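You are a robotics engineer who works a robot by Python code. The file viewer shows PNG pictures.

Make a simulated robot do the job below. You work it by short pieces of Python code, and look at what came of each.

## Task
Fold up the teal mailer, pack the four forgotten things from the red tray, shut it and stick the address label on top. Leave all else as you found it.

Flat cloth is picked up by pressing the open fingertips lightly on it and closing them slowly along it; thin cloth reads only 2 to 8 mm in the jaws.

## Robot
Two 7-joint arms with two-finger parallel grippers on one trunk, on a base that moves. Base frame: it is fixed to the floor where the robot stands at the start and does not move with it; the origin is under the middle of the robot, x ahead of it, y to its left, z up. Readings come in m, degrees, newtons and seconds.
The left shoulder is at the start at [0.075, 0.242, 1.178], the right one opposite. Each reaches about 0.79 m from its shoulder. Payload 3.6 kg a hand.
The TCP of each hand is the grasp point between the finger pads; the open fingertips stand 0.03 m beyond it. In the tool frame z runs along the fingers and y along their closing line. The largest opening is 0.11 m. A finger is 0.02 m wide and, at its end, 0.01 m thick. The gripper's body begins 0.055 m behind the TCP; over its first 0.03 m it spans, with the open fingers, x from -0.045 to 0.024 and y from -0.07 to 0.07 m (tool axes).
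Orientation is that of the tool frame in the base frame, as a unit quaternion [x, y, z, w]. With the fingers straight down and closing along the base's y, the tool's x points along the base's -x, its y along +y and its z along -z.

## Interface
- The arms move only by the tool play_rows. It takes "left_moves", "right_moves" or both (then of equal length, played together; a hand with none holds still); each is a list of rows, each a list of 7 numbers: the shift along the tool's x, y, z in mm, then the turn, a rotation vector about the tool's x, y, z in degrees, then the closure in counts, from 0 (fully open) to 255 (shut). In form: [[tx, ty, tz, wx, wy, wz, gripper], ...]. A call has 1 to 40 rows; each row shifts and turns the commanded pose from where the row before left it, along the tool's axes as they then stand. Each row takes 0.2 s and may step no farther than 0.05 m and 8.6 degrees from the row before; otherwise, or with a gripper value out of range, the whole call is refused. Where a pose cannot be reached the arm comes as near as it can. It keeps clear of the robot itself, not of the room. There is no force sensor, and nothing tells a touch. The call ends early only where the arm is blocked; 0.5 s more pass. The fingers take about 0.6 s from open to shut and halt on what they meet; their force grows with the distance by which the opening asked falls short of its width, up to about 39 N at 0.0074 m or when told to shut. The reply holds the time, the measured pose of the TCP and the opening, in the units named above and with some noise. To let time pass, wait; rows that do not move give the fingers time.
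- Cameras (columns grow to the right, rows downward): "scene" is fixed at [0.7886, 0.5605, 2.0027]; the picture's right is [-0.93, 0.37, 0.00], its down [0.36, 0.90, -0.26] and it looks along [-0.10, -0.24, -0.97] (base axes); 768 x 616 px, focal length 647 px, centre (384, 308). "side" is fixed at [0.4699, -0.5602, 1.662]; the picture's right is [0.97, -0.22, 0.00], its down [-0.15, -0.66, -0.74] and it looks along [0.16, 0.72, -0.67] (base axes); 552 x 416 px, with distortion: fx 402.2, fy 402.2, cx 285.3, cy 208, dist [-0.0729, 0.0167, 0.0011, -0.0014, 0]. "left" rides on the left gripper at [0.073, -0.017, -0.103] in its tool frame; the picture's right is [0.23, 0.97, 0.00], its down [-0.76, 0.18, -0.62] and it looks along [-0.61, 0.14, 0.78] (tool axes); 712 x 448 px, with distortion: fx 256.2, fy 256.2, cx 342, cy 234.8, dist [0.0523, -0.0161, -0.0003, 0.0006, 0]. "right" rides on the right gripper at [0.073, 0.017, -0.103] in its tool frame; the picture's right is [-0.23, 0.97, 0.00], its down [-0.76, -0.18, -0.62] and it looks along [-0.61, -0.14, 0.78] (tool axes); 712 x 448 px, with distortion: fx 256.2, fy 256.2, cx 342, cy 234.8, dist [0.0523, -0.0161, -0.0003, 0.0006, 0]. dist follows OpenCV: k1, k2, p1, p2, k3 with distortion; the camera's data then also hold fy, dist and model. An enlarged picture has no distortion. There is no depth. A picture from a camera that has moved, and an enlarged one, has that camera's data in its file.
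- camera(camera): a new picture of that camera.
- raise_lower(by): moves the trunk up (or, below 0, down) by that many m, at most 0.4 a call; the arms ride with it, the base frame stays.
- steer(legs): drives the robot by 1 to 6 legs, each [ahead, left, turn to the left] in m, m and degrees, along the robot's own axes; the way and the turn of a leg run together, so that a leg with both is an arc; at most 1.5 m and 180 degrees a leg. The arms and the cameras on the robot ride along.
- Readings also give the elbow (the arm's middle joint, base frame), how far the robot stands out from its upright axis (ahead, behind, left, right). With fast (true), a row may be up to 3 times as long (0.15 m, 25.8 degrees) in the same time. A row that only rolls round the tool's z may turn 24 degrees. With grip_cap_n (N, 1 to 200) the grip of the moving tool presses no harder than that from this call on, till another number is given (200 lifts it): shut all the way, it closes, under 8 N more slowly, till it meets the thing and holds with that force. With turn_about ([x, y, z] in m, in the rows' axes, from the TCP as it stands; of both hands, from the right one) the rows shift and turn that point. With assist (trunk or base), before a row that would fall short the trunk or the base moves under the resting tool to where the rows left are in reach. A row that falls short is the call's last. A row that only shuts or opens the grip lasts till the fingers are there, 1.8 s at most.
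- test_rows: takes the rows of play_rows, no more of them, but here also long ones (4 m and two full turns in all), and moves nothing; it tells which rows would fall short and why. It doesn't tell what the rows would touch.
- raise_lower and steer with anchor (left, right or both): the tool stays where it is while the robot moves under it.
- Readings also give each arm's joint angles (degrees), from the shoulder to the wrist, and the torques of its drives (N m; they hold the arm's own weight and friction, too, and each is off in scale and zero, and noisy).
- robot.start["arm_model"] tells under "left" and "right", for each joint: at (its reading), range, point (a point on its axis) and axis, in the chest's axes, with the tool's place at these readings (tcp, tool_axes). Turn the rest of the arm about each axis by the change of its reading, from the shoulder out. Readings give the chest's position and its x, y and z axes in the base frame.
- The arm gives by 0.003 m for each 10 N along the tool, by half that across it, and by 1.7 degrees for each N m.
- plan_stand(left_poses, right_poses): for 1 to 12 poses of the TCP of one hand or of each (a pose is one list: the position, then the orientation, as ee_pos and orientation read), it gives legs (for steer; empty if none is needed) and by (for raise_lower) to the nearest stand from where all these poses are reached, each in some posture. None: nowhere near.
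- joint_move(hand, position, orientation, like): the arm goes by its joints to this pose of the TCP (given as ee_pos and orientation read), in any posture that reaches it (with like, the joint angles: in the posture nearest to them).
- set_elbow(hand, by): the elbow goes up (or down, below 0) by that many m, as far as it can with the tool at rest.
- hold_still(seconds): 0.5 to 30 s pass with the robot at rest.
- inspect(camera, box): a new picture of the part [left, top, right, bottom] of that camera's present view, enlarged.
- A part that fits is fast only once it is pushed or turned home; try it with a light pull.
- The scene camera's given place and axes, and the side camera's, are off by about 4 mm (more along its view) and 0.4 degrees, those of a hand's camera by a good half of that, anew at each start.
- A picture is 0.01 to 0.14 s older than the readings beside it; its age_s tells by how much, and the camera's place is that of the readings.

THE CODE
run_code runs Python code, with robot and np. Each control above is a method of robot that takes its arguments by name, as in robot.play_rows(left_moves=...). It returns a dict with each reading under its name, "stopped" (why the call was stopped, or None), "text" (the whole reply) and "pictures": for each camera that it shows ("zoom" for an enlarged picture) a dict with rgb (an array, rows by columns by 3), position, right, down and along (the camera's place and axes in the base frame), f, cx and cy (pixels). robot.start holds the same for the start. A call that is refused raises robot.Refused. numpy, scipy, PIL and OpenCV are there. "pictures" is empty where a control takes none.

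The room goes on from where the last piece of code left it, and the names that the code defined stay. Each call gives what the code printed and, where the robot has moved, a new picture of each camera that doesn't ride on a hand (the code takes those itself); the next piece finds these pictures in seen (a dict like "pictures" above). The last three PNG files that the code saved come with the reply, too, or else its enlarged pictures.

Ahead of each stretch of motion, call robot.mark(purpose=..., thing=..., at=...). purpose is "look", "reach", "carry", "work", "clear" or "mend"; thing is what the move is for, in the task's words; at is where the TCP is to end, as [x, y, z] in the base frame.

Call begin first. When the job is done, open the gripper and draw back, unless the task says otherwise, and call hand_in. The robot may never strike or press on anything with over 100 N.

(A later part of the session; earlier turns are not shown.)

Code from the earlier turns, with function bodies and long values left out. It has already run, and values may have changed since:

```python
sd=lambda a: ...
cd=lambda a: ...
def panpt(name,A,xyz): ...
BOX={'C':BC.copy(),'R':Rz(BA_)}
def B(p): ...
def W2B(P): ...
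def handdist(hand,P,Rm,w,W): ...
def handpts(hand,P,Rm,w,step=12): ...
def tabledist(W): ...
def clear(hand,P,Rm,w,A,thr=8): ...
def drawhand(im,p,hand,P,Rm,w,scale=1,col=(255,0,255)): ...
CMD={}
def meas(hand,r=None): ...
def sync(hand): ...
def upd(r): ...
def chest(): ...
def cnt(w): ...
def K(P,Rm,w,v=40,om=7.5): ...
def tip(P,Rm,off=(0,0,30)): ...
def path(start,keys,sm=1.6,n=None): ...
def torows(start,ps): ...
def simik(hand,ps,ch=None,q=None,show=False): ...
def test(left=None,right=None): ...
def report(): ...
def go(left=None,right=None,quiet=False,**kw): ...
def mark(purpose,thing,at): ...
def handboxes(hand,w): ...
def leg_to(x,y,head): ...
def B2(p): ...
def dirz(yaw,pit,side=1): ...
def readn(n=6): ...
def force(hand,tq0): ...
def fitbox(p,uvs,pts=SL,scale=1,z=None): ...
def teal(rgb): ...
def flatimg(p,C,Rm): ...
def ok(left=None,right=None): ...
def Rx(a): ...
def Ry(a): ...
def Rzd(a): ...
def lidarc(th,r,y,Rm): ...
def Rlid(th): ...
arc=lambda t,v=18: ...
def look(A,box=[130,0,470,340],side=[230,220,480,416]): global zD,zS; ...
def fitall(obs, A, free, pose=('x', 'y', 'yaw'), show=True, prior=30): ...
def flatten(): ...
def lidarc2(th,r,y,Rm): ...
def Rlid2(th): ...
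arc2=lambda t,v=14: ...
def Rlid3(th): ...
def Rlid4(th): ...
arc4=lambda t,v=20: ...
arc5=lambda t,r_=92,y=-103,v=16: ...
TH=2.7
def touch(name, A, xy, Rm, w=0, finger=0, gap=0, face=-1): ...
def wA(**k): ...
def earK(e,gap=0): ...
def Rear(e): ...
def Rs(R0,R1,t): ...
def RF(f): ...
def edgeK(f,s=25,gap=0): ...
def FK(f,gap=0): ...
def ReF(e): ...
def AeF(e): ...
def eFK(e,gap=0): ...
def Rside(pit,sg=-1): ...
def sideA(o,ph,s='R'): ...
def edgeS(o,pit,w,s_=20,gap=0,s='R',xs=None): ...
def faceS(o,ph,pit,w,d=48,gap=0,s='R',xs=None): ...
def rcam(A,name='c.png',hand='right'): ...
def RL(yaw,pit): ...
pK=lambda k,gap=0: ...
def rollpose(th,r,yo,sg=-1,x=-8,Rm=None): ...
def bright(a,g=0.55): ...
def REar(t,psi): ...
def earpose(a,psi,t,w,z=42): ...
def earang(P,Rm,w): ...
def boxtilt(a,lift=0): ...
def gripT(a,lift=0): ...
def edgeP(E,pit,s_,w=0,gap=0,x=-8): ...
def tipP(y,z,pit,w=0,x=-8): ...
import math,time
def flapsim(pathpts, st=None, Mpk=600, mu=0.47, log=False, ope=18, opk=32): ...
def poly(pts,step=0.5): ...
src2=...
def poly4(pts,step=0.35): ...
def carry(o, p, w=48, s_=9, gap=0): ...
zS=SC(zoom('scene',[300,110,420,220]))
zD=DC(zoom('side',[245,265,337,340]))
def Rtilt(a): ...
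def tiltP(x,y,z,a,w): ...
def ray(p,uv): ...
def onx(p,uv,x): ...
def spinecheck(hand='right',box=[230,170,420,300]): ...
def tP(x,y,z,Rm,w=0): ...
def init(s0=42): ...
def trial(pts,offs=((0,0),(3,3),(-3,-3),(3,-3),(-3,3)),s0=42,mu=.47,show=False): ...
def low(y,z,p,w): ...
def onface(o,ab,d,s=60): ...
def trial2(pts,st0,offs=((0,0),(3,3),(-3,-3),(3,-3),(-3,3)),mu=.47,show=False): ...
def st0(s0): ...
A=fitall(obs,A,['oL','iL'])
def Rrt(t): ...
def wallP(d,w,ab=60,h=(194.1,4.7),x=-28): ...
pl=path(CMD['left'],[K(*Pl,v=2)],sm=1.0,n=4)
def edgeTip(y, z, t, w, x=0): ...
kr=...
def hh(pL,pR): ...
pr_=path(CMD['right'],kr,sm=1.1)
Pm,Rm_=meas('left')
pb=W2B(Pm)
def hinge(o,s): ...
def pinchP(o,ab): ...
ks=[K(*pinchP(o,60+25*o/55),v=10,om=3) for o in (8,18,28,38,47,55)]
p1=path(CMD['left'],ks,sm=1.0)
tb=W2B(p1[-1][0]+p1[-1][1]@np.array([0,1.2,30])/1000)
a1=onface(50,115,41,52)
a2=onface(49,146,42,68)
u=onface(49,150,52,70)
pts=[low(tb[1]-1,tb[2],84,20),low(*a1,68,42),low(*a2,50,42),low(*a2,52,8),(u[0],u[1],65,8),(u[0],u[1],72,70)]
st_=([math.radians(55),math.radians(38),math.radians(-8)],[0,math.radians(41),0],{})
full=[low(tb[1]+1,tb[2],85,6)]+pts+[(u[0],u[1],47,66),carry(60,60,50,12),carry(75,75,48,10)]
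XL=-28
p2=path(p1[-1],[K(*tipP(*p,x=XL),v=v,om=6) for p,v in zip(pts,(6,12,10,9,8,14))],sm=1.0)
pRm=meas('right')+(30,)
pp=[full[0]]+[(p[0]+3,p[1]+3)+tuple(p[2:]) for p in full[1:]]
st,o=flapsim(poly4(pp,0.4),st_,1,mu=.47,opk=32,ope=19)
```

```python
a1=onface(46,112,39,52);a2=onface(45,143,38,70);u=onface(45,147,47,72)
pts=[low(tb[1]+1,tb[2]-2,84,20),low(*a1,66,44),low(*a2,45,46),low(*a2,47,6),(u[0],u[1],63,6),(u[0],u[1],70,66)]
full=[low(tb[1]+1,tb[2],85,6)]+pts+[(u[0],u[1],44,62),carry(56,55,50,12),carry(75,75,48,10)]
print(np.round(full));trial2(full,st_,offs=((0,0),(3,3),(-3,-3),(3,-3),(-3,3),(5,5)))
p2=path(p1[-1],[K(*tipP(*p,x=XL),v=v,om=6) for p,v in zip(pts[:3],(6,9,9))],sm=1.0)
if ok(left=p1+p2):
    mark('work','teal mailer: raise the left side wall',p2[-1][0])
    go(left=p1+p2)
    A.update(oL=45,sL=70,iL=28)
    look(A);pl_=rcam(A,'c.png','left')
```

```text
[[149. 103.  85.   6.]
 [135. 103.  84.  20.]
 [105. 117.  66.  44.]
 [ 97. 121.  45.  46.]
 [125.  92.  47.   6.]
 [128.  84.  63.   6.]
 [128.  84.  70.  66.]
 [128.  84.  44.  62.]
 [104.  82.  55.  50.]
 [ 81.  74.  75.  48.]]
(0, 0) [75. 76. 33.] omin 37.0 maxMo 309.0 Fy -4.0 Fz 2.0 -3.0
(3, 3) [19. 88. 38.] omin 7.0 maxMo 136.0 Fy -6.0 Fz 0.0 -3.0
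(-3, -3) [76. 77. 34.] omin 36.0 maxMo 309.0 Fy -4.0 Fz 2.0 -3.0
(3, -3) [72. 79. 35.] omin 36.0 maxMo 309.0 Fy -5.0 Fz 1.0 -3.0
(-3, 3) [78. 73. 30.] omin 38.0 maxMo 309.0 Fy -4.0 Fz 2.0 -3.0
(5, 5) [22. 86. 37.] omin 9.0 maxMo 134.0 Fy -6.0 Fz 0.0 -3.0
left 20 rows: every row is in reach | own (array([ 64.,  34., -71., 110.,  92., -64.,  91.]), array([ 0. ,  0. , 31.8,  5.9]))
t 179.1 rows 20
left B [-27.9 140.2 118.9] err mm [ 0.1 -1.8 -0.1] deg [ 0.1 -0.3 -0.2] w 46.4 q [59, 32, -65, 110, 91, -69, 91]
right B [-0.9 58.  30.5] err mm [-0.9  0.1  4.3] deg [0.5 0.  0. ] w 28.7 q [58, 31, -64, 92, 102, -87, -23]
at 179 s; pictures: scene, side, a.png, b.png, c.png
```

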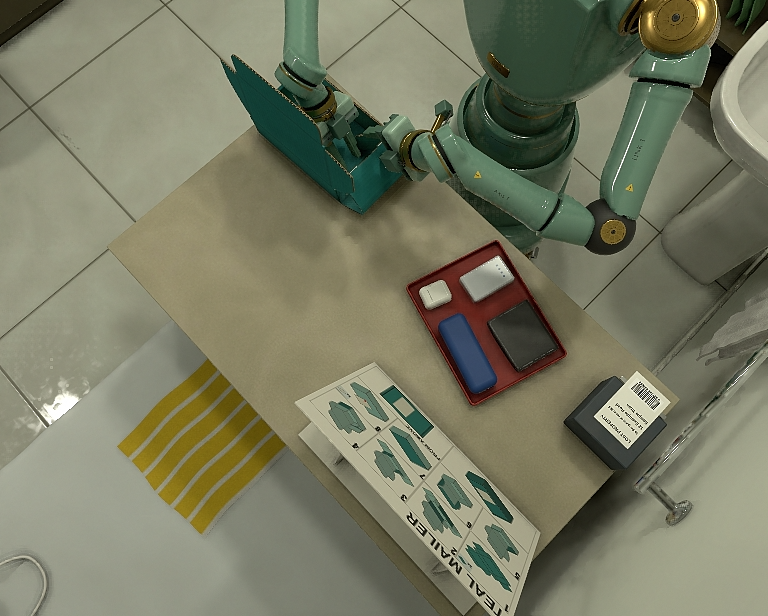

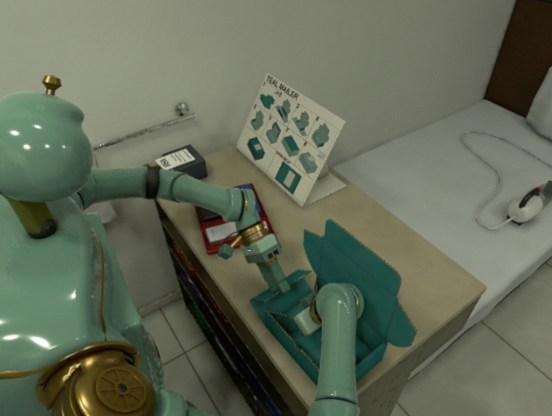

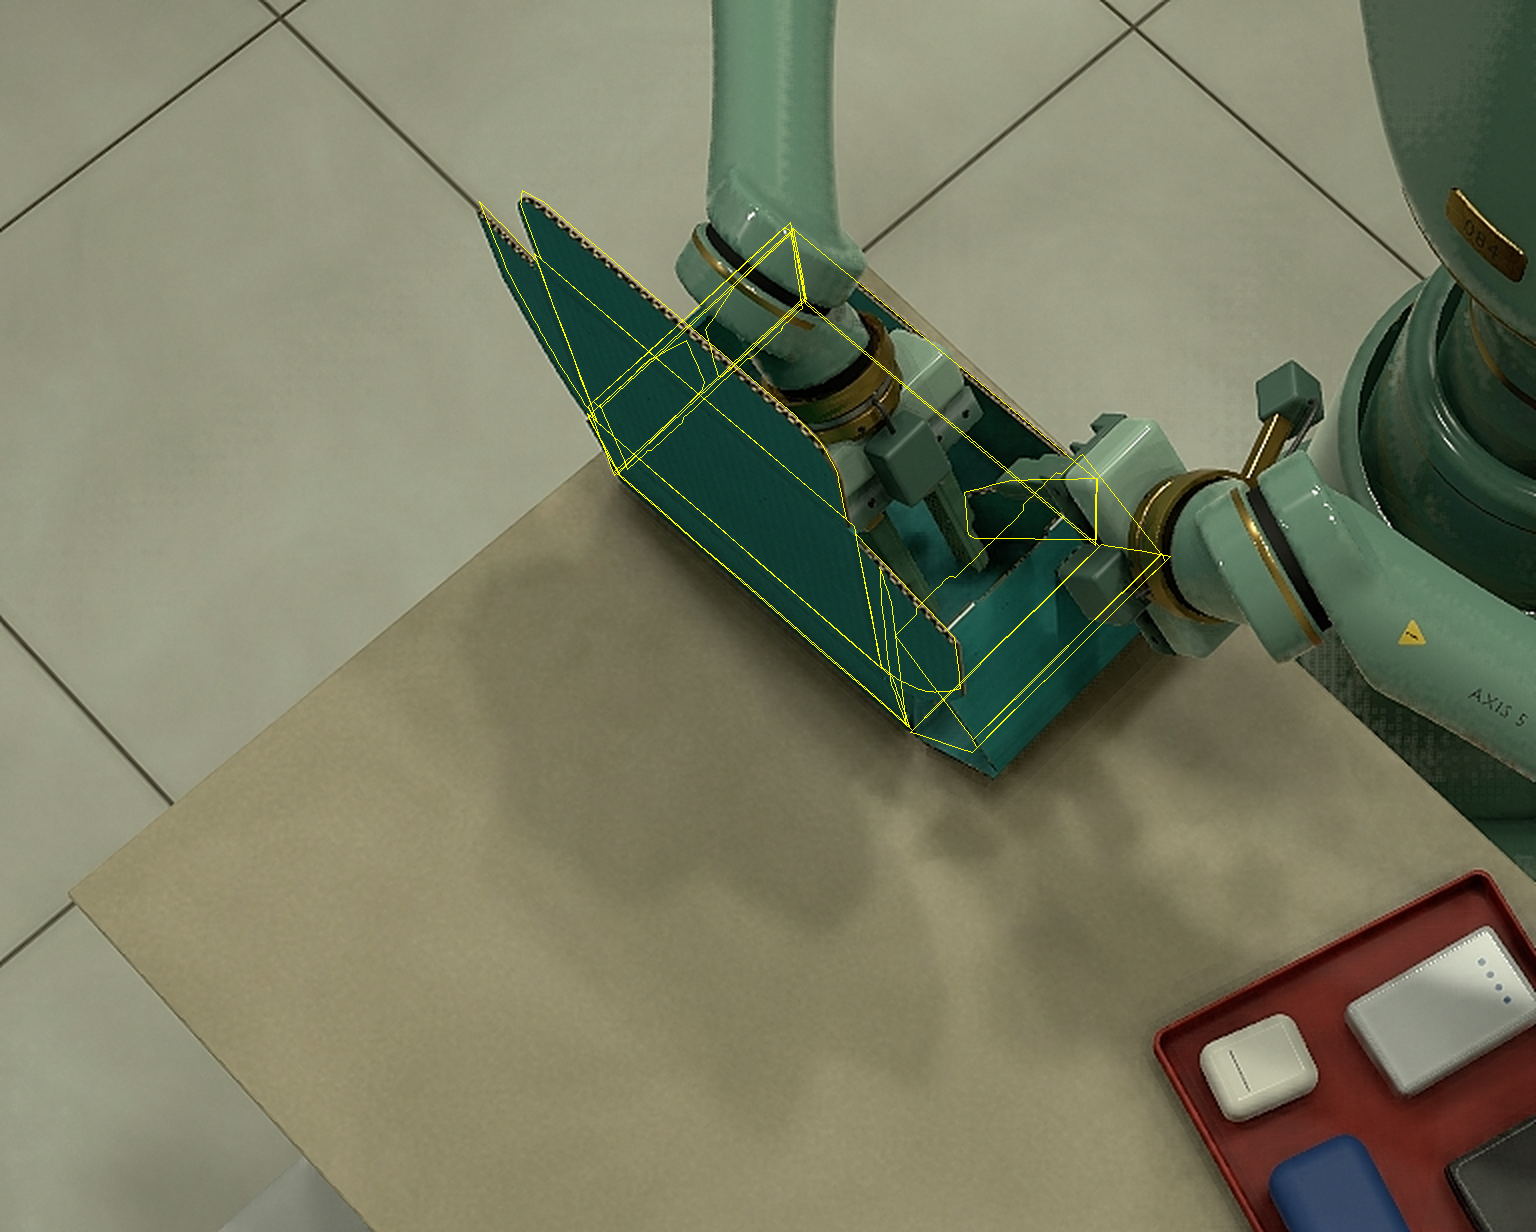

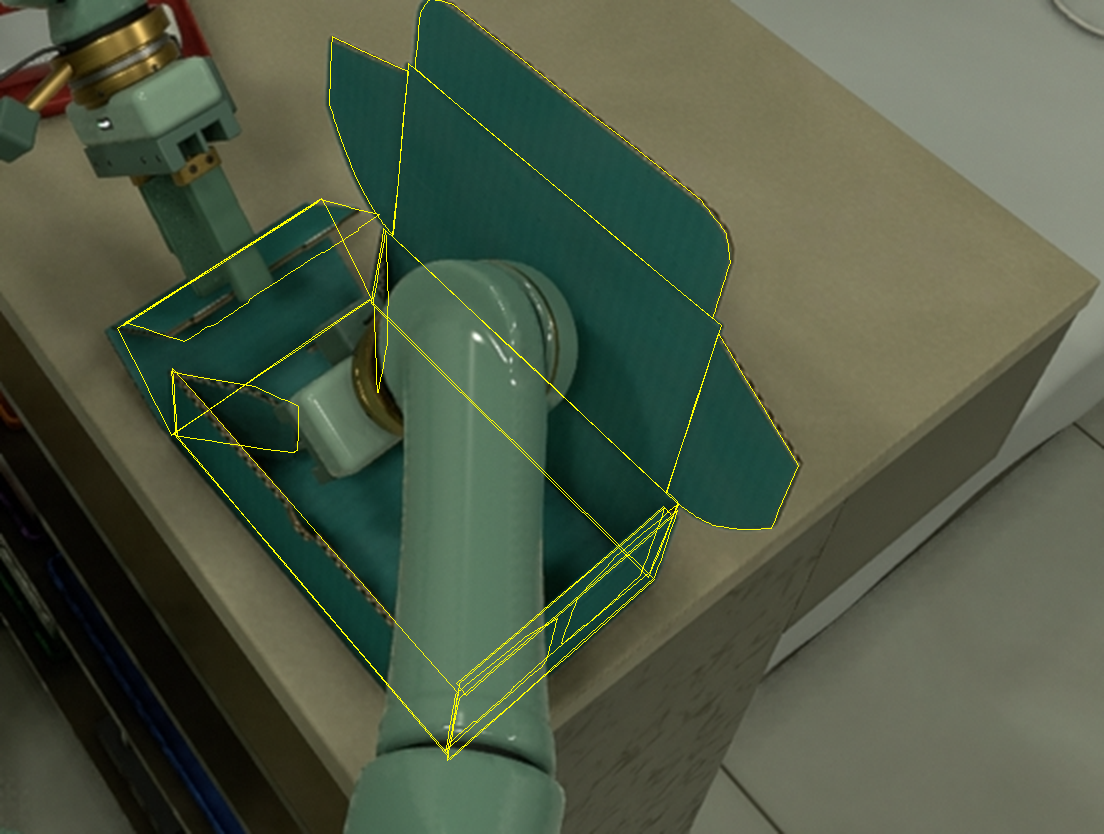

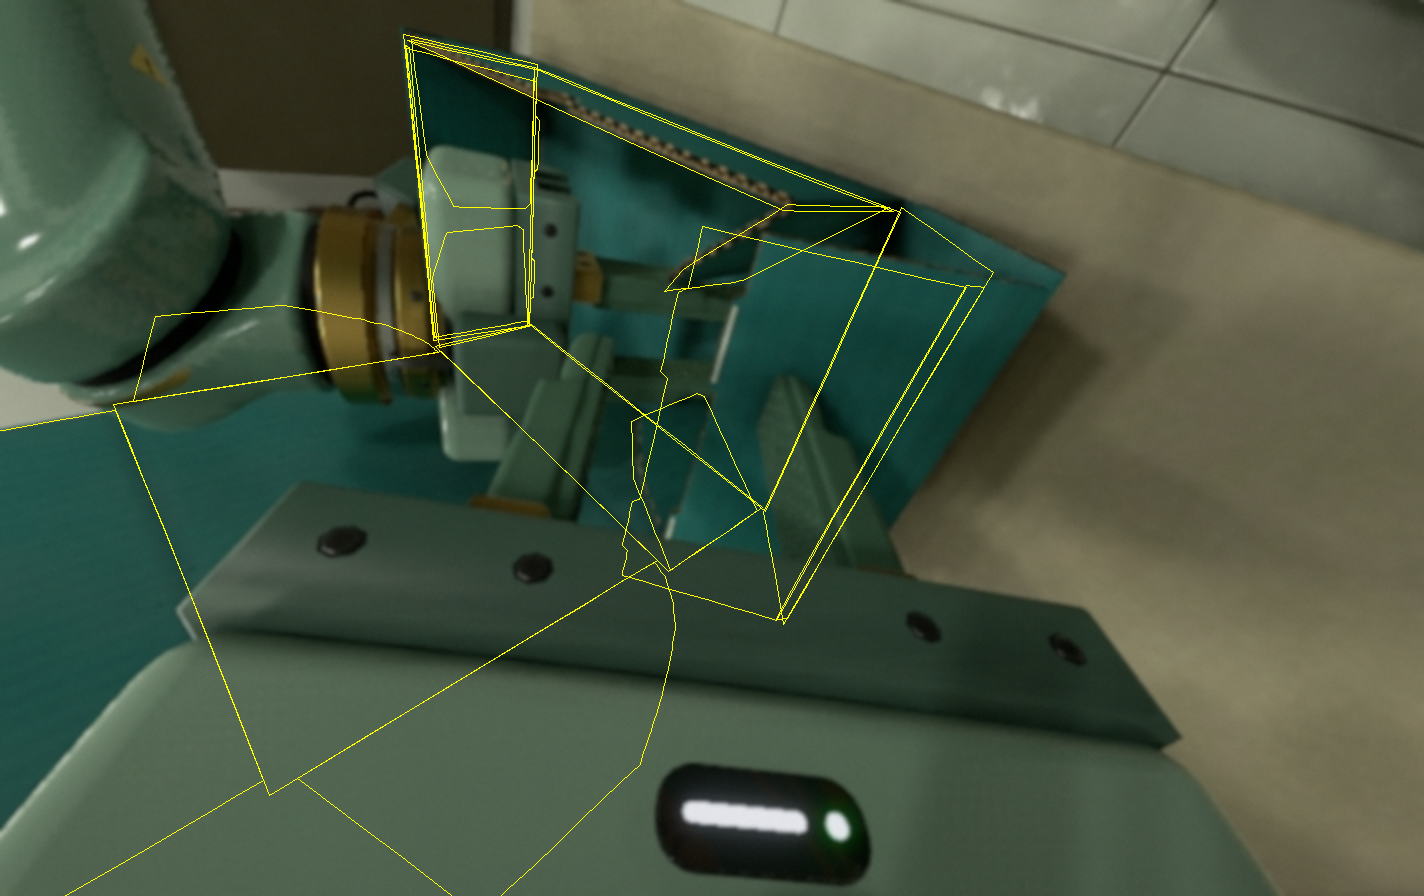

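```python
A.update(oL=31,sL=75,iL=30)
obs=[(zS,2,'oL',(76.5,189.5,-TH),(994,777)),(zS,2,'iL',(28,268,-TH),(973,602)),(zS,2,'iL',(-28,268,-TH),(1048,531)),(zD,2,'oL',(-76.5,189.5,-TH/2),(107,332)),(zD,2,'iL',(-71,265.5,-TH/2),(168,335)),(zD,2,'iL',(71,265.5,-TH/2),(361,211)),
     (pl_,2,'oL',(-76.5,189.5,-TH),(1067,274)),(pl_,2,'iL',(-71,265.5,-TH),(763,240)),(pl_,2,'F',(-147.5,115,-TH/2),(790,201)),(zS,2,'base',(76.5,118,-TH),(913,733))]
A=fitall(obs,A,['oL','iL'],pose=('x','y'))
P,Rm=meas('left');print('lower inner',W2B(P+Rm@np.array([0,23.2,30])/1000).round(1),'apex',panpt('oL',A,[0,189.5,-TH]).round(1),'edge',panpt('iL',A,[0,265.5,-TH]).round(1))
src3=src2.replace("def flapsim(pathpts,st=None,Mpk=600,mu=0.47,","def flapsim(pathpts,st=None,Mpk=600,mu=0.47,Mf=37,").replace("Mf=37;yl","yl").replace("(P(85,-5),P(85,-54))]","(P(85,-5),P(85,-54)),(P(85,10),P(1,10))]").replace("(n>0 or w>12)","(0<n<4 or w>1)")
exec(src3)
done=[low(tb[1]+1,tb[2],85,6)]+pts[:3]
for Mf,s0,mu in ((37,41,.47),(15,52,.47),(15,52,.3),(5,57,.47),(20,50,.2)):
    st=([math.radians(55),math.radians(s0-(s0+0-30)/2),math.radians(-(s0-30)/2)],[0,math.radians(s0),0],{})
    pp=[(p[0]-1.8,)+tuple(p[1:]) for p in done]
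    st,o=flapsim(poly4(pp,0.4),st,1,mu=mu,Mf=Mf);print(Mf,s0,mu,o[-1].round())
```

```text
pose {'x': -1.8, 'y': -0.1} {'K': 85.5, 'wR': 10.8, 'lid': 4.5, 'eKL': 140.0, 'eKR': 90.0, 'F': 89.5, 'eFL': 138.0, 'eFR': 90.0, 'oR': 90.0, 'sR': 80.0, 'iR': 100.0, 'oL': 31.4, 'sL': 75.0, 'iL': 34.5} T [0.1121 0.1307 0.803 ] yaw 25.5 
res [[1.0, -2.0], [1.0, -2.0], [-0.0, -2.0], [0.0, -3.0], [-1.0, 2.0], [-1.0, 0.0], [-7.0, 12.0], [7.0, 0.0], [-0.0, -1.0], [3.0, -2.0]]
lower inner [-26.  134.8  81.3] apex [[  0.  180.   34.8]] edge [[  0.  124.5  88. ]]
37 41 0.47 [ 96. 121.  42.  73.  28. 125.  -3.  -3.  45.  46.]
15 52 0.47 [ 96. 121.  30.  82.  27.  98.  -2.  -1.  45.  46.]
15 52 0.3 [ 96. 121.  31.  81.  27.  99.  -2.  -1.  45.  46.]
5 57 0.47 [ 96. 121.  24.  86.  27.  85.  -1.  -1.  45.  46.]
20 50 0.2 [ 96. 121.  34.  80.  27. 105.  -2.  -2.  45.  46.]
at 179 s; pictures: none, as the robot has not moved
```

```python
st=([math.radians(55),math.radians(41),math.radians(-11)],[0,math.radians(52),0],{})
stN,o=flapsim(poly4([(p[0]-1.2,p[1]-0.5)+tuple(p[2:]) for p in done],0.4),st,1,Mf=15);print(o[-1].round())
def ow(o,r): return np.array([118+r*cd(o)+TH*sd(o),r*sd(o)-TH*cd(o)])
DA=[low(134.8,81.3,45,46),low(168,70,52,46),low(194,52,60,40),low(206,46,60,8),low(198,52,52,7),low(180,58,48,7),low(*ow(55,68),55,7),low(*ow(63,66),60,26),low(*ow(63,62),42,68),low(*ow(63,61),22,92),low(*ow(63,61),11,92),low(*ow(63,61),11,48),low(*ow(63,61),36,48),carry(63,63,48,11),carry(74,74,48,10)]
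def trial3(pts,st0,offs,show=False,**k):
    for off in offs:
        pp=[pts[0]]+[(p[0]+off[0],p[1]+off[1])+tuple(p[2:]) for p in pts[1:]]
        st,o=flapsim(poly4(pp,0.5),st0,1,Mf=15,**k)
        print(off,o[-1,2:5].round(),'maxMo',o[:,5].max().round(),'Fy',o[:,6].min().round(),o[:,6].max().round(),'Fz',o[:,7].max().round(),o[:,7].min().round())
        if show and off==(0,0):print(o[::26].round())
print(np.round(DA));trial3(DA,stN,((0,0),(3,3),(-3,-3),(3,-3),(-3,3)),show=True)
```

```text
[ 96. 121.  30.  82.  27.  98.  -2.  -1.  45.  46.]
[[ 95. 121.  45.  46.]
 [124. 104.  52.  46.]
 [151.  77.  60.  40.]
 [190.  55.  60.   8.]
 [185.  62.  52.   7.]
 [167.  69.  48.   7.]
 [145.  64.  55.   7.]
 [119.  76.  60.  26.]
 [ 96. 112.  42.  68.]
 [110. 148.  22.  92.]
 [129. 153.  11.  92.]
 [137. 110.  11.  48.]
 [114. 100.  36.  48.]
 [ 96.  79.  63.  48.]
 [ 82.  74.  74.  48.]]
(0, 0) [28. 71. 17.] maxMo 587.0 Fy -14.0 1.0 Fz 3.0 -3.0
[[ 96. 121.  30.  82.  27. 128.  -2.  -1.  45.  46.]
 [107. 114.  27.  80.  25.  85.  -2.  -1.  48.  46.]
 [118. 108.  24.  76.  21.  85.  -2.  -1.  51.  46.]
 [128. 100.  20.  72.  17.  90.  -2.  -1.  53.  45.]
 [138.  90.  17.  69.  14.  68.  -1.  -0.  56.  43.]
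 [147.  81.  14.  65.  10.  53.  -1.   0.  59.  41.]
 [157.  73.  11.  62.   8.  37.  -1.  -0.  60.  35.]
 [169.  67.   8.  61.   7.  32.  -1.  -0.  60.  25.]
 [180.  61.   6.  60.   7.  29.  -1.  -0.  60.  16.]
 [189.  56.   5.  59.   5.  34.  -7.  -1.  59.   8.]
 [179.  65.   5.  64.   4.  20.   1.   0.  51.   7.]
 [167.  69.   8.  65.   7.  47.  -0.   0.  48.   7.]
 [155.  66.  11.  67.  10.  56.  -1.   0.  52.   7.]
 [142.  65.  14.  69.  12.  66.  -1.   0.  56.   9.]
 [130.  71.  16.  69.  14.  74.  -1.   0.  58.  18.]
 [119.  76.  18.  69.  15.  82.  -1.   0.  60.  27.]
 [112.  88.  18.  66.  13.  81.  -1.   0.  54.  40.]
 [105.  99.  17.  64.  11.  78.  -0.   1.  49.  53.]
 [ 98. 110.  16.  62.   9.  75.  -0.   1.  43.  66.]
 [100. 122.  14.  60.   7.  67.  -0.   1.  36.  75.]
 [105. 134.  12.  58.   5.  60.  -0.   1.  30.  83.]
 [109. 146.  10.  56.   4.  40.  -0.   0.  23.  91.]
 [121. 151.   5.  56.   4.  33.  -0.   0.  16.  92.]
 [130. 148.   4.  56.   4.   0.   0.   0.  11.  87.]
 [132. 136.   4.  56.   4.   0.   0.   0.  11.  74.]
 [135. 123.   4.  56.   4.   0.   0.   0.  11.  61.]
 [137. 110.   4.  56.   4.   0.   0.   0.  11.  48.]
 [125. 105.   8.  58.   6.  44.   0.   0.  24.  48.]
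 [113.  99.  13.  62.   9.  63.  -0.   1.  37.  48.]
 [105.  89.  17.  64.  12.  76.  -0.   1.  50.  48.]
 [ 97.  79.  21.  67.  14.  93.  -1.   1.  63.  48.]
 [ 84.  75.  27.  70.  17. 116.  -1.   0.  72.  48.]]
(3, 3) [27. 71. 17.] maxMo 128.0 Fy -13.0 0.0 Fz 1.0 -2.0
(-3, -3) [29. 71. 18.] maxMo 557.0 Fy -17.0 2.0 Fz 3.0 -3.0
(3, -3) [27. 71. 17.] maxMo 128.0 Fy -15.0 2.0 Fz 1.0 -2.0
(-3, 3) [30. 71. 17.] maxMo 128.0 Fy -15.0 1.0 Fz 1.0 -3.0
at 179 s; pictures: none, as the robot has not moved
```

```python
stS=([math.radians(60),math.radians(52),math.radians(4)],[0,math.radians(52),0],{})
DB=[low(*ow(62,63),42,72),low(*ow(63,61),22,92),low(*ow(63,61),12,92),low(*ow(63,61),12,48),low(*ow(63,61),36,48),carry(63,63,48,11),carry(74,74,48,10)]
trial3([low(*ow(59,63),42,72)]+DB,stS,((0,0),(3,3),(-3,-3),(3,-3),(-3,3)),show=True)
def pinch2(o,ab,d,w=0):
    s=56+(ab-o-60)/2;v=hinge(o,s)+d*np.array([cd(ab),sd(ab)]);Rm=Rside(ab,1);return tip(B([XL,v[0],v[1]]),Rm),Rm,w
XL=-26
k1=[K(*tipP(*low(168,70,52,46),x=XL),v=14),K(*tipP(*low(196,50,60,40),x=XL),v=14),K(*pinch2(4,63,16,20),v=12),K(*pinch2(4,63,15,0),v=3)]
q1=path(CMD['left'],k1,sm=1.0);q1+=[q1[-1]]
q2=path(q1[-1],[K(*pinch2(o,63-(o-4)*5/54,15),v=10,om=3) for o in (14,25,36,47,58)],sm=1.0)
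k3=[K(*pinch2(58,58,14,8),v=1),K(*tipP(*low(*ow(58,66),58,8),x=XL),v=9)]
q3=path(q2[-1],k3,sm=1.0)
q4=path(q3[-1],[K(*tipP(*p,x=XL),v=12,om=7) for p in [low(*ow(60,65),56,26)]+DB[:-1]],sm=1.0)
for nm,q in (('q1',q1),('q2',q2),('q3',q3),('q4',q4)):
  for p in q: print(nm,W2B(p[0]+p[1]@np.array([0,p[2]/2,30])/1000).round(),round(p[2]),hh(p,pRm),round(tabledist(handpts('left',*p))))
print(simik('left',q1+q2+q3+q4));ok(left=q1+q2+q3)
```

```text
(0, 0) [74. 81. 26.] maxMo 287.0 Fy -12.0 -2.0 Fz 3.0 -9.0
[[ 97. 114.  58.  52.   4. 243.  -3.   2.  42.  72.]
 [ 99. 125.  58.  52.   4. 273.  -9.  -4.  36.  78.]
 [105. 137.  59.  51.   2. 280.  -5.   1.  29.  85.]
 [111. 148.  61.  51.   2. 257.  -5.   0.  21.  92.]
 [123. 152.  61.  51.   2. 286.  -5.   1.  14.  92.]
 [129. 144.  61.  51.   2. 287.  -4.   2.  12.  82.]
 [132. 131.  61.  51.   2. 287.  -4.   2.  12.  70.]
 [134. 118.  61.  51.   2. 287.  -4.   2.  12.  56.]
 [132. 108.  61.  55.   4. 255.  -4.   1.  16.  48.]
 [120. 103.  60.  64.  10. 254.  -3.   1.  30.  48.]
 [110.  95.  60.  72.  17. 253.  -3.  -0.  42.  48.]
 [101.  85.  61.  79.  23. 283.  -4.  -2.  55.  48.]
 [ 91.  77.  66.  82.  27. 285.  -3.  -1.  67.  48.]]
(3, 3) [72. 80. 25.] maxMo 287.0 Fy -12.0 -2.0 Fz 5.0 -12.0
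(-3, -3) [75. 83. 28.] maxMo 287.0 Fy -14.0 -2.0 Fz 2.0 -8.0
(3, -3) [71. 67. 14.] maxMo 290.0 Fy -18.0 8.0 Fz 47.0 -10.0
(-3, 3) [77. 78. 24.] maxMo 287.0 Fy -12.0 -2.0 Fz 4.0 -11.0
q1 [-26. 143.  79.] 46 38 74
q1 [-26. 157.  74.] 46 49 69
q1 [-26. 171.  68.] 45 62 64
q1 [-26. 182.  60.] 43 76 57
q1 [-26. 192.  52.] 41 90 49
q1 [-26. 198.  44.] 36 96 41
q1 [-26. 202.  36.] 31 97 33
q1 [-26. 206.  27.] 25 100 24
q1 [-26. 205.  21.] 14 106 19
q1 [-26. 199.  23.] 0 111 20
q1 [-26. 199.  23.] 0 111 20
q2 [-26. 199.  27.] 0 112 25
q2 [-26. 197.  37.] 0 112 34
q2 [-26. 193.  46.] 0 112 43
q2 [-26. 188.  54.] 0 111 51
q2 [-26. 183.  62.] 0 110 59
q2 [-26. 176.  70.] 0 108 66
q2 [-26. 168.  76.] 0 100 72
q2 [-26. 165.  78.] 0 95 75
q3 [-26. 166.  77.] 4 93 74
q3 [-26. 166.  73.] 8 90 69
q3 [-26. 161.  65.] 8 88 62
q3 [-26. 157.  58.] 8 81 55
q3 [-26. 155.  55.] 8 78 51
q4 [-26. 154.  55.] 18 72 51
q4 [-26. 153.  55.] 39 56 51
q4 [-26. 151.  55.] 61 36 50
q4 [-26. 150.  54.] 75 33 48
q4 [-26. 150.  53.] 82 41 47
q4 [-26. 149.  53.] 89 50 46
q4 [-26. 148.  53.] 92 60 45
q4 [-26. 148.  53.] 88 69 45
q4 [-26. 148.  53.] 68 69 44
q4 [-26. 148.  53.] 50 69 37
q4 [-26. 148.  52.] 48 63 45
q4 [-26. 148.  52.] 48 57 45
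q4 [-26. 148.  53.] 48 52 46
q4 [-26. 148.  53.] 48 48 47
q4 [-26. 148.  52.] 48 45 47
q4 [-26. 148.  52.] 48 44 48
q4 [-26. 148.  52.] 48 42 49
q4 [-26. 148.  53.] 48 39 50
(array([ 66.,  25., -71., 105.,  92., -87., 105.]), array([ 0. ,  0. , 32.4, 12.1]))
left 24 rows: every row is in reach | own (array([ 63.,  32., -70., 108.,  91., -79.,  97.]), array([ 0. ,  0. , 32.4,  2.6]))
at 179 s; pictures: scene, side
```

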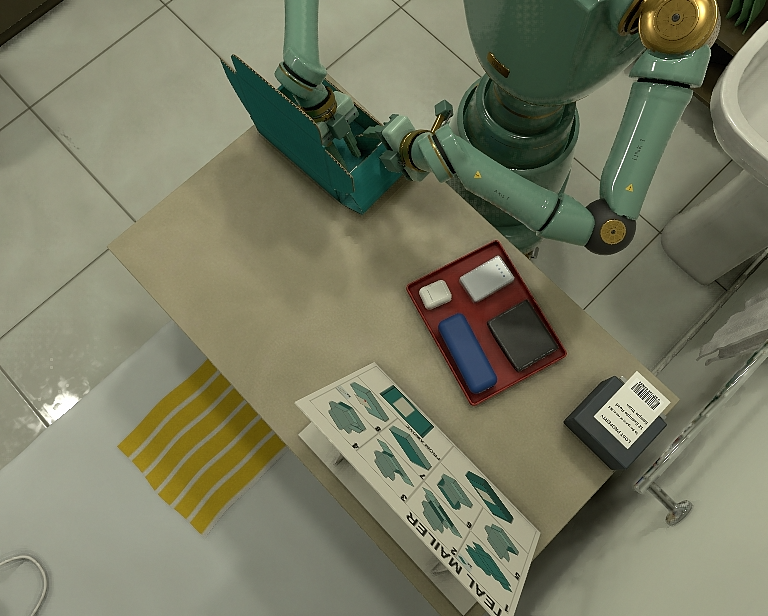

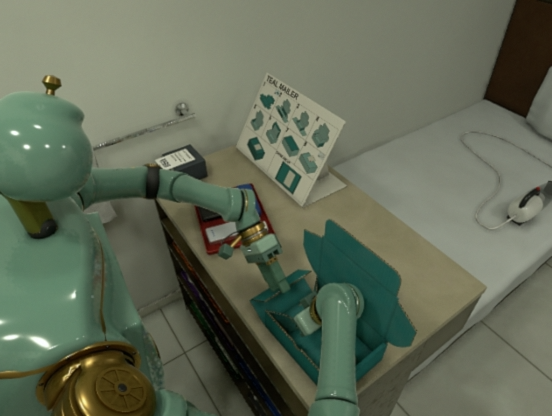

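```python
e=q2[-1];pO=pinch2(58,58,15,8)
q3=[pO,pO]+path(pO,[K(*tipP(*low(*ow(58,66.5),58,8),x=XL),v=9)],sm=1.0)
if ok(left=q1+q2+q3):
    mark('mend','teal mailer: lift the left side wall again, finger onto the outer wall',q3[-1][0])
    go(left=q1+q2+q3)
    A.update(oL=58,sL=22,iL=-19)
    look(A);pl_=rcam(A,'c.png','left')
```

```text
left 25 rows: every row is in reach | own (array([ 63.,  32., -71., 109.,  91., -79.,  97.]), array([ 0. ,  0. , 32.4,  2.6]))
t 184.7 rows 25
left B [-26.3 166.9  82.6] err mm [-0.3 -1.2  0.1] deg [ 0.2 -0.1 -0. ] w 8.4 q [64, 32, -71, 109, 91, -78, 98]
right B [ 0.9 57.7 30.5] err mm [-0.8  0.5  4.3] deg [ 0.5 -0.1  0. ] w 28.7 q [58, 31, -64, 92, 102, -87, -23]
at 185 s; pictures: scene, side, a.png, b.png, c.png
```

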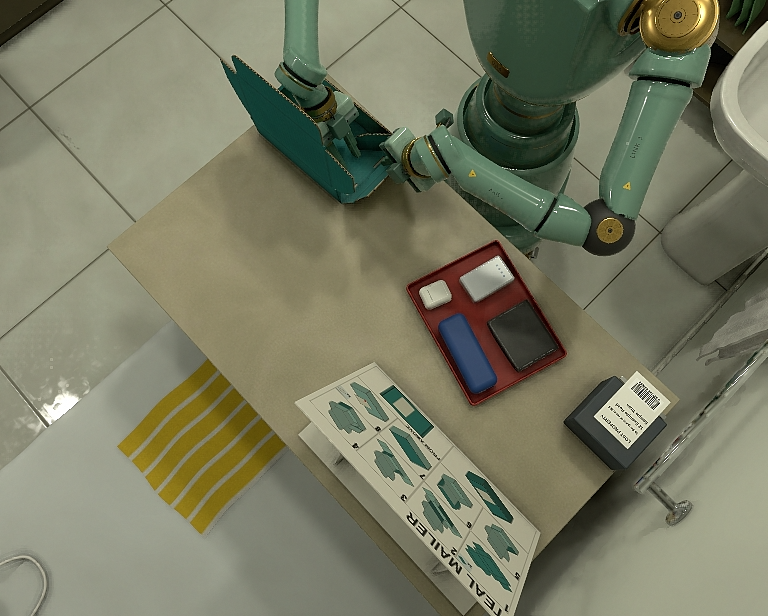

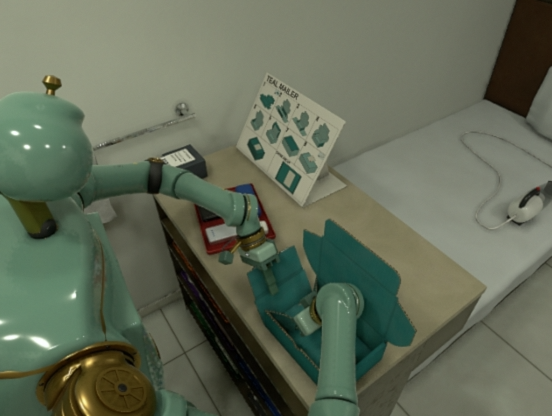

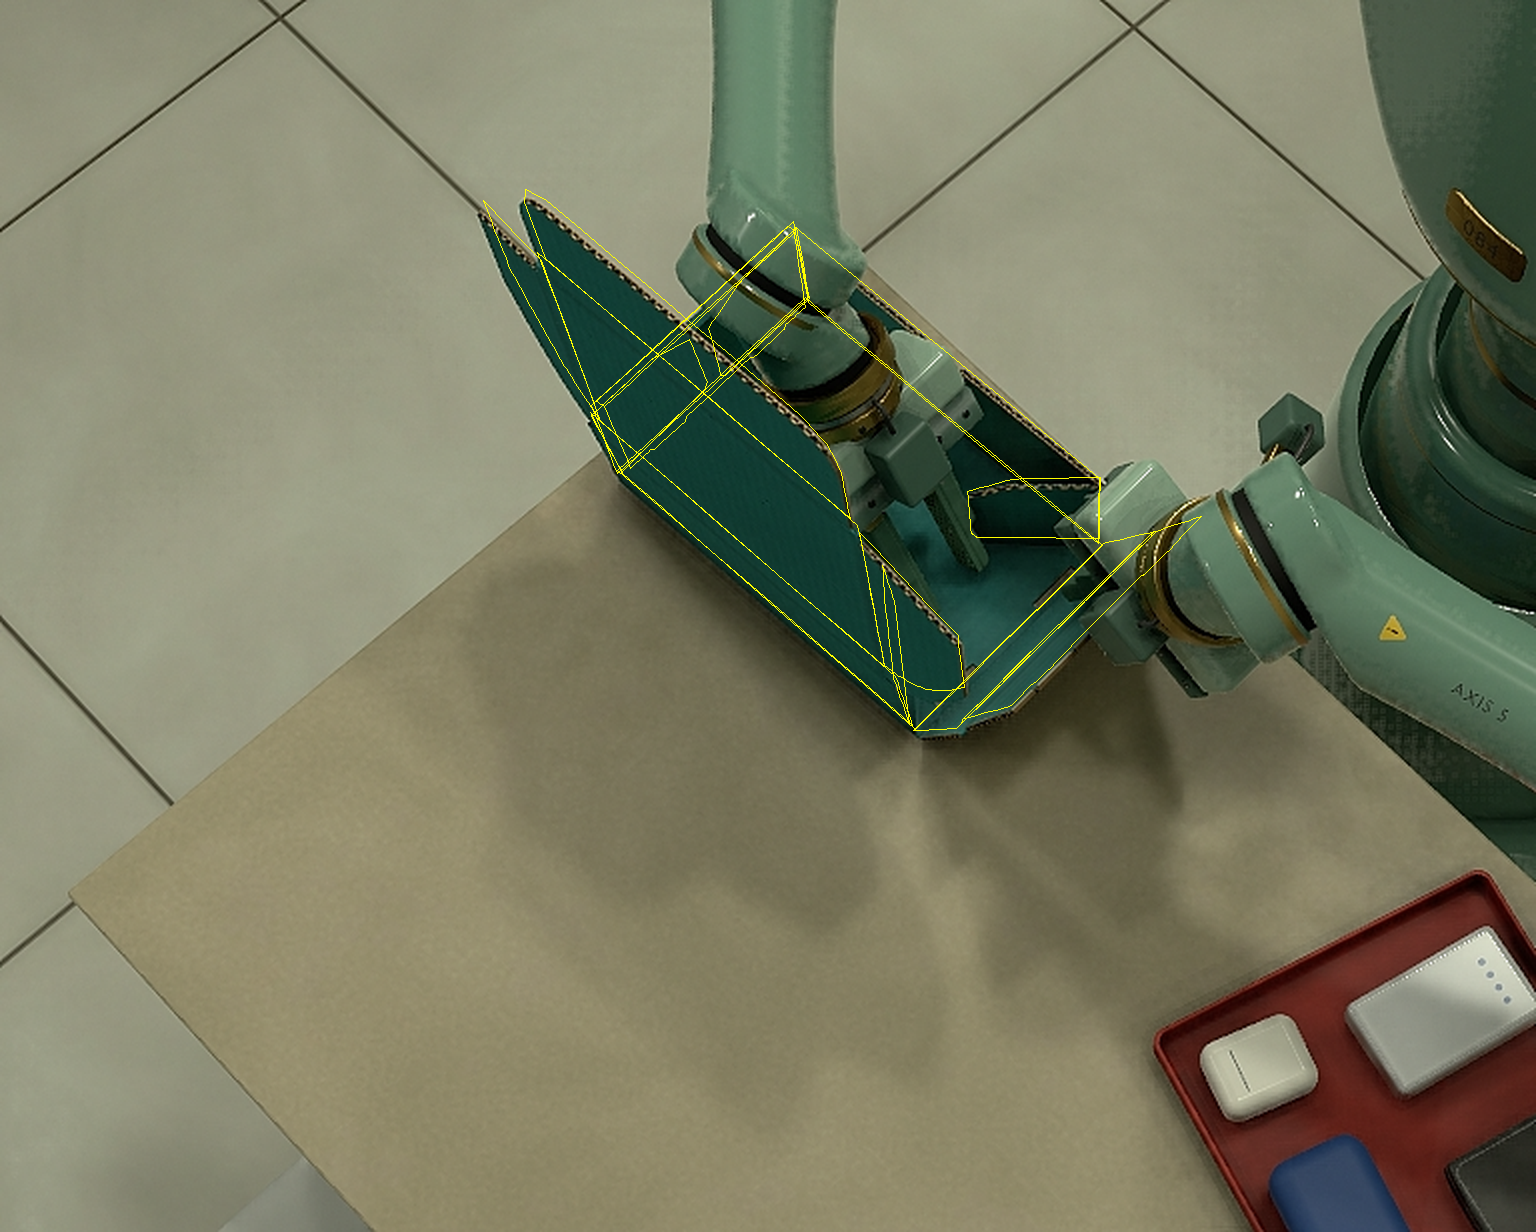

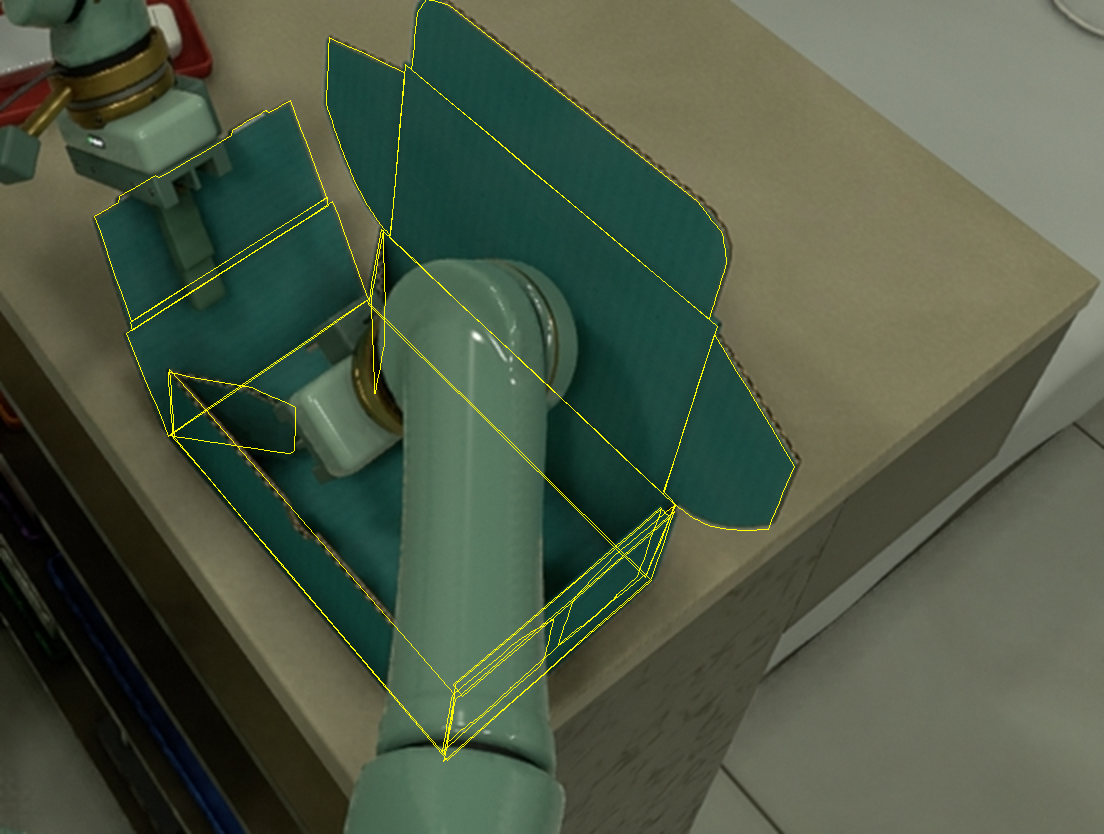

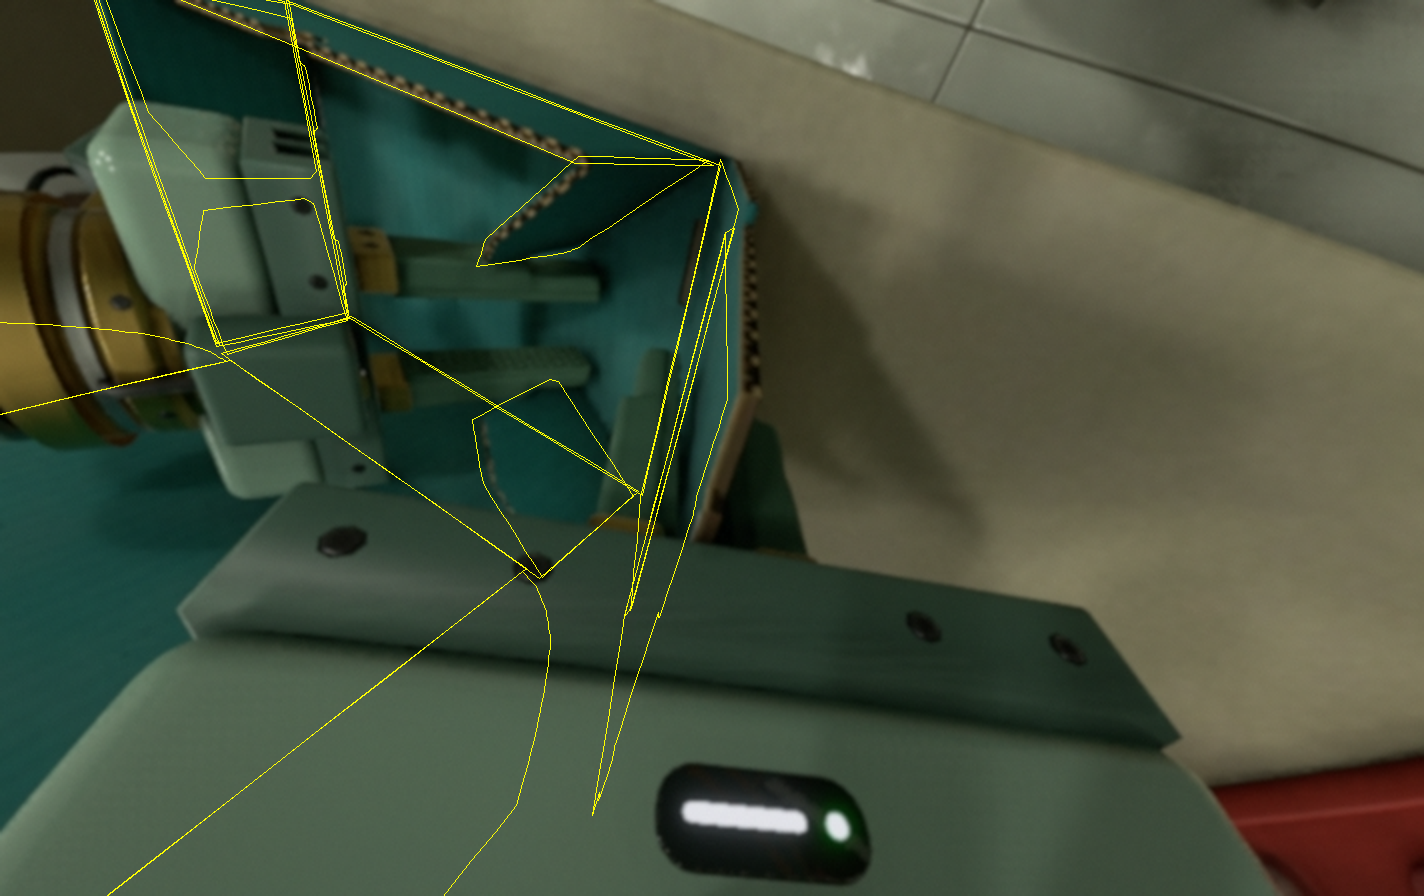

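```python
import inspect as _i
print([tuple(np.round(d,1).tolist()) for d in DB]); print(A); print(BOX)
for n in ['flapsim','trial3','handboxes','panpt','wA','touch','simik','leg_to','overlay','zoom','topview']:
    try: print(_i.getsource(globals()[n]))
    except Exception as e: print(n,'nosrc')
report()
look(A); pL=rcam(A,'c.png','left')
```

```text
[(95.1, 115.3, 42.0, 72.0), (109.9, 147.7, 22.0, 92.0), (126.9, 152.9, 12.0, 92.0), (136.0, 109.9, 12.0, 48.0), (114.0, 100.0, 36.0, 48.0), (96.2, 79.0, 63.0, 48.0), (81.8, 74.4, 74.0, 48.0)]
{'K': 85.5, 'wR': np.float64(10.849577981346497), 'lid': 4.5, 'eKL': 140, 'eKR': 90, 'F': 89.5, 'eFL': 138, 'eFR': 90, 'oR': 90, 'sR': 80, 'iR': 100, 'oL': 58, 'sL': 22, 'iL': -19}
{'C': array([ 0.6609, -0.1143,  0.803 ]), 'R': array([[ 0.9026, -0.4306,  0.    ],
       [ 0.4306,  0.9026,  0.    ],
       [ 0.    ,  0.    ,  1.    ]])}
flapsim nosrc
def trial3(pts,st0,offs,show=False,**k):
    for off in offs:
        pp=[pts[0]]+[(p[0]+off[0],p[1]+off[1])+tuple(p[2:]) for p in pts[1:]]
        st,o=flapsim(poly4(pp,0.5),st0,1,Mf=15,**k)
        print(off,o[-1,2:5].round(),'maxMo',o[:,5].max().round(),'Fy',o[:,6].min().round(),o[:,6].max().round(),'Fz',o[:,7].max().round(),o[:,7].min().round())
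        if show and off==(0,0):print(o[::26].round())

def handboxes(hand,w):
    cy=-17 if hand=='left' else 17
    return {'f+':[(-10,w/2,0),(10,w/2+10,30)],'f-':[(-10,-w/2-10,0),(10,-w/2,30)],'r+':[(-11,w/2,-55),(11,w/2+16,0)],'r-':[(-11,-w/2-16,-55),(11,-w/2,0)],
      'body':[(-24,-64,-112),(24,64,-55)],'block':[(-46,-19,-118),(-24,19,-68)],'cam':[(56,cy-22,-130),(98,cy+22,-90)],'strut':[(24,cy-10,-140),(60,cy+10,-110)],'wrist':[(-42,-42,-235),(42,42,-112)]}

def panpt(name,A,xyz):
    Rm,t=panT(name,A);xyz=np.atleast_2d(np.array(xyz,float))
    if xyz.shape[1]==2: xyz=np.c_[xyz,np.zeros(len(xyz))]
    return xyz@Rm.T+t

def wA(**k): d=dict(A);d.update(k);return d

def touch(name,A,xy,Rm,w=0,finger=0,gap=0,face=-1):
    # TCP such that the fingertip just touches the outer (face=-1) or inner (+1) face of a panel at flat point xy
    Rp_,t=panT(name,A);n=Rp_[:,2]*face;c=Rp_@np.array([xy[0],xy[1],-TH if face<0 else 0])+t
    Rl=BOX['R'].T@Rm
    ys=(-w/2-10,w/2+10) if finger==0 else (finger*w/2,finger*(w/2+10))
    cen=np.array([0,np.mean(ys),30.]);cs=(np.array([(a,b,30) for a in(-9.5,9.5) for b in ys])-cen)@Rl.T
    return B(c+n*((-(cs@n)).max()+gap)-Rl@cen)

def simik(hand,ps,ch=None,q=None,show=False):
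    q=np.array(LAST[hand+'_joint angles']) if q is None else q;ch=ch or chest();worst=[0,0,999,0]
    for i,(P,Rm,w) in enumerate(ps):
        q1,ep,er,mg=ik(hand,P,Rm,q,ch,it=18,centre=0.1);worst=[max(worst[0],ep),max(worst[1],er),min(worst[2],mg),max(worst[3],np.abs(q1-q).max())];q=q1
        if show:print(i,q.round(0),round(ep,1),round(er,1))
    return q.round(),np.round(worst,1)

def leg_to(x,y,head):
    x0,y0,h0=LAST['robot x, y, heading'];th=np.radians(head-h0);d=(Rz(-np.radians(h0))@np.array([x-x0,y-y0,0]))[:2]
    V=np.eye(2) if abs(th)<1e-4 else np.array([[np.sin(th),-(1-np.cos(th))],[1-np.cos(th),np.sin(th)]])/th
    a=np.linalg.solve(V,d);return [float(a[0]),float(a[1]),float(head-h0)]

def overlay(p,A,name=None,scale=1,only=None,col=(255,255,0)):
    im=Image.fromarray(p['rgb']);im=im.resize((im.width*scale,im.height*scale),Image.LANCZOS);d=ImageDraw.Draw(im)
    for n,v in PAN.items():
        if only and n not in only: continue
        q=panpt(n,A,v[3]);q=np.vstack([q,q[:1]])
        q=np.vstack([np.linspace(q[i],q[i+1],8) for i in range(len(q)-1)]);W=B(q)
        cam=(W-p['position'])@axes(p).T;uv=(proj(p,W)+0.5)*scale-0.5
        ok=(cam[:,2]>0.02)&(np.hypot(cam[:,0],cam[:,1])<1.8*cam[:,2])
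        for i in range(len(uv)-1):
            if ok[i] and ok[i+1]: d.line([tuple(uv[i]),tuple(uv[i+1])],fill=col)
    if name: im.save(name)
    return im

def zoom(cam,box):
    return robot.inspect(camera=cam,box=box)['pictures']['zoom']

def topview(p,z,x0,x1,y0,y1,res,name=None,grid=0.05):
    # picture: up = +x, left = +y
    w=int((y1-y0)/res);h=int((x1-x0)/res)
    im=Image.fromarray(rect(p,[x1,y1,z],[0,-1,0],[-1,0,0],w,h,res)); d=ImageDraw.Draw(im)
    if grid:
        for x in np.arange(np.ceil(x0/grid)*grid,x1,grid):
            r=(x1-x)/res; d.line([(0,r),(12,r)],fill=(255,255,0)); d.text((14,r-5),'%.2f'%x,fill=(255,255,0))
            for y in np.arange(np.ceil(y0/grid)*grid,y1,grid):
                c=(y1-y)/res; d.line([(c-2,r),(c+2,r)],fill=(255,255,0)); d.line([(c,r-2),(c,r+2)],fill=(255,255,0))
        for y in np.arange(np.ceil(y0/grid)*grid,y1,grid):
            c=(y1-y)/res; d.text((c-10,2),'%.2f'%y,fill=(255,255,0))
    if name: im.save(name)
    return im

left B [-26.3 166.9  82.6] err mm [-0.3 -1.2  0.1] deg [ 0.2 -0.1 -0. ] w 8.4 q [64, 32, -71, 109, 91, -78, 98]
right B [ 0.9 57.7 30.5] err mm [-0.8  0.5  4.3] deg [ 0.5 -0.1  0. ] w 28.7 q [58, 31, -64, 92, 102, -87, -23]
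at 185 s; pictures: a.png, b.png, c.png
```

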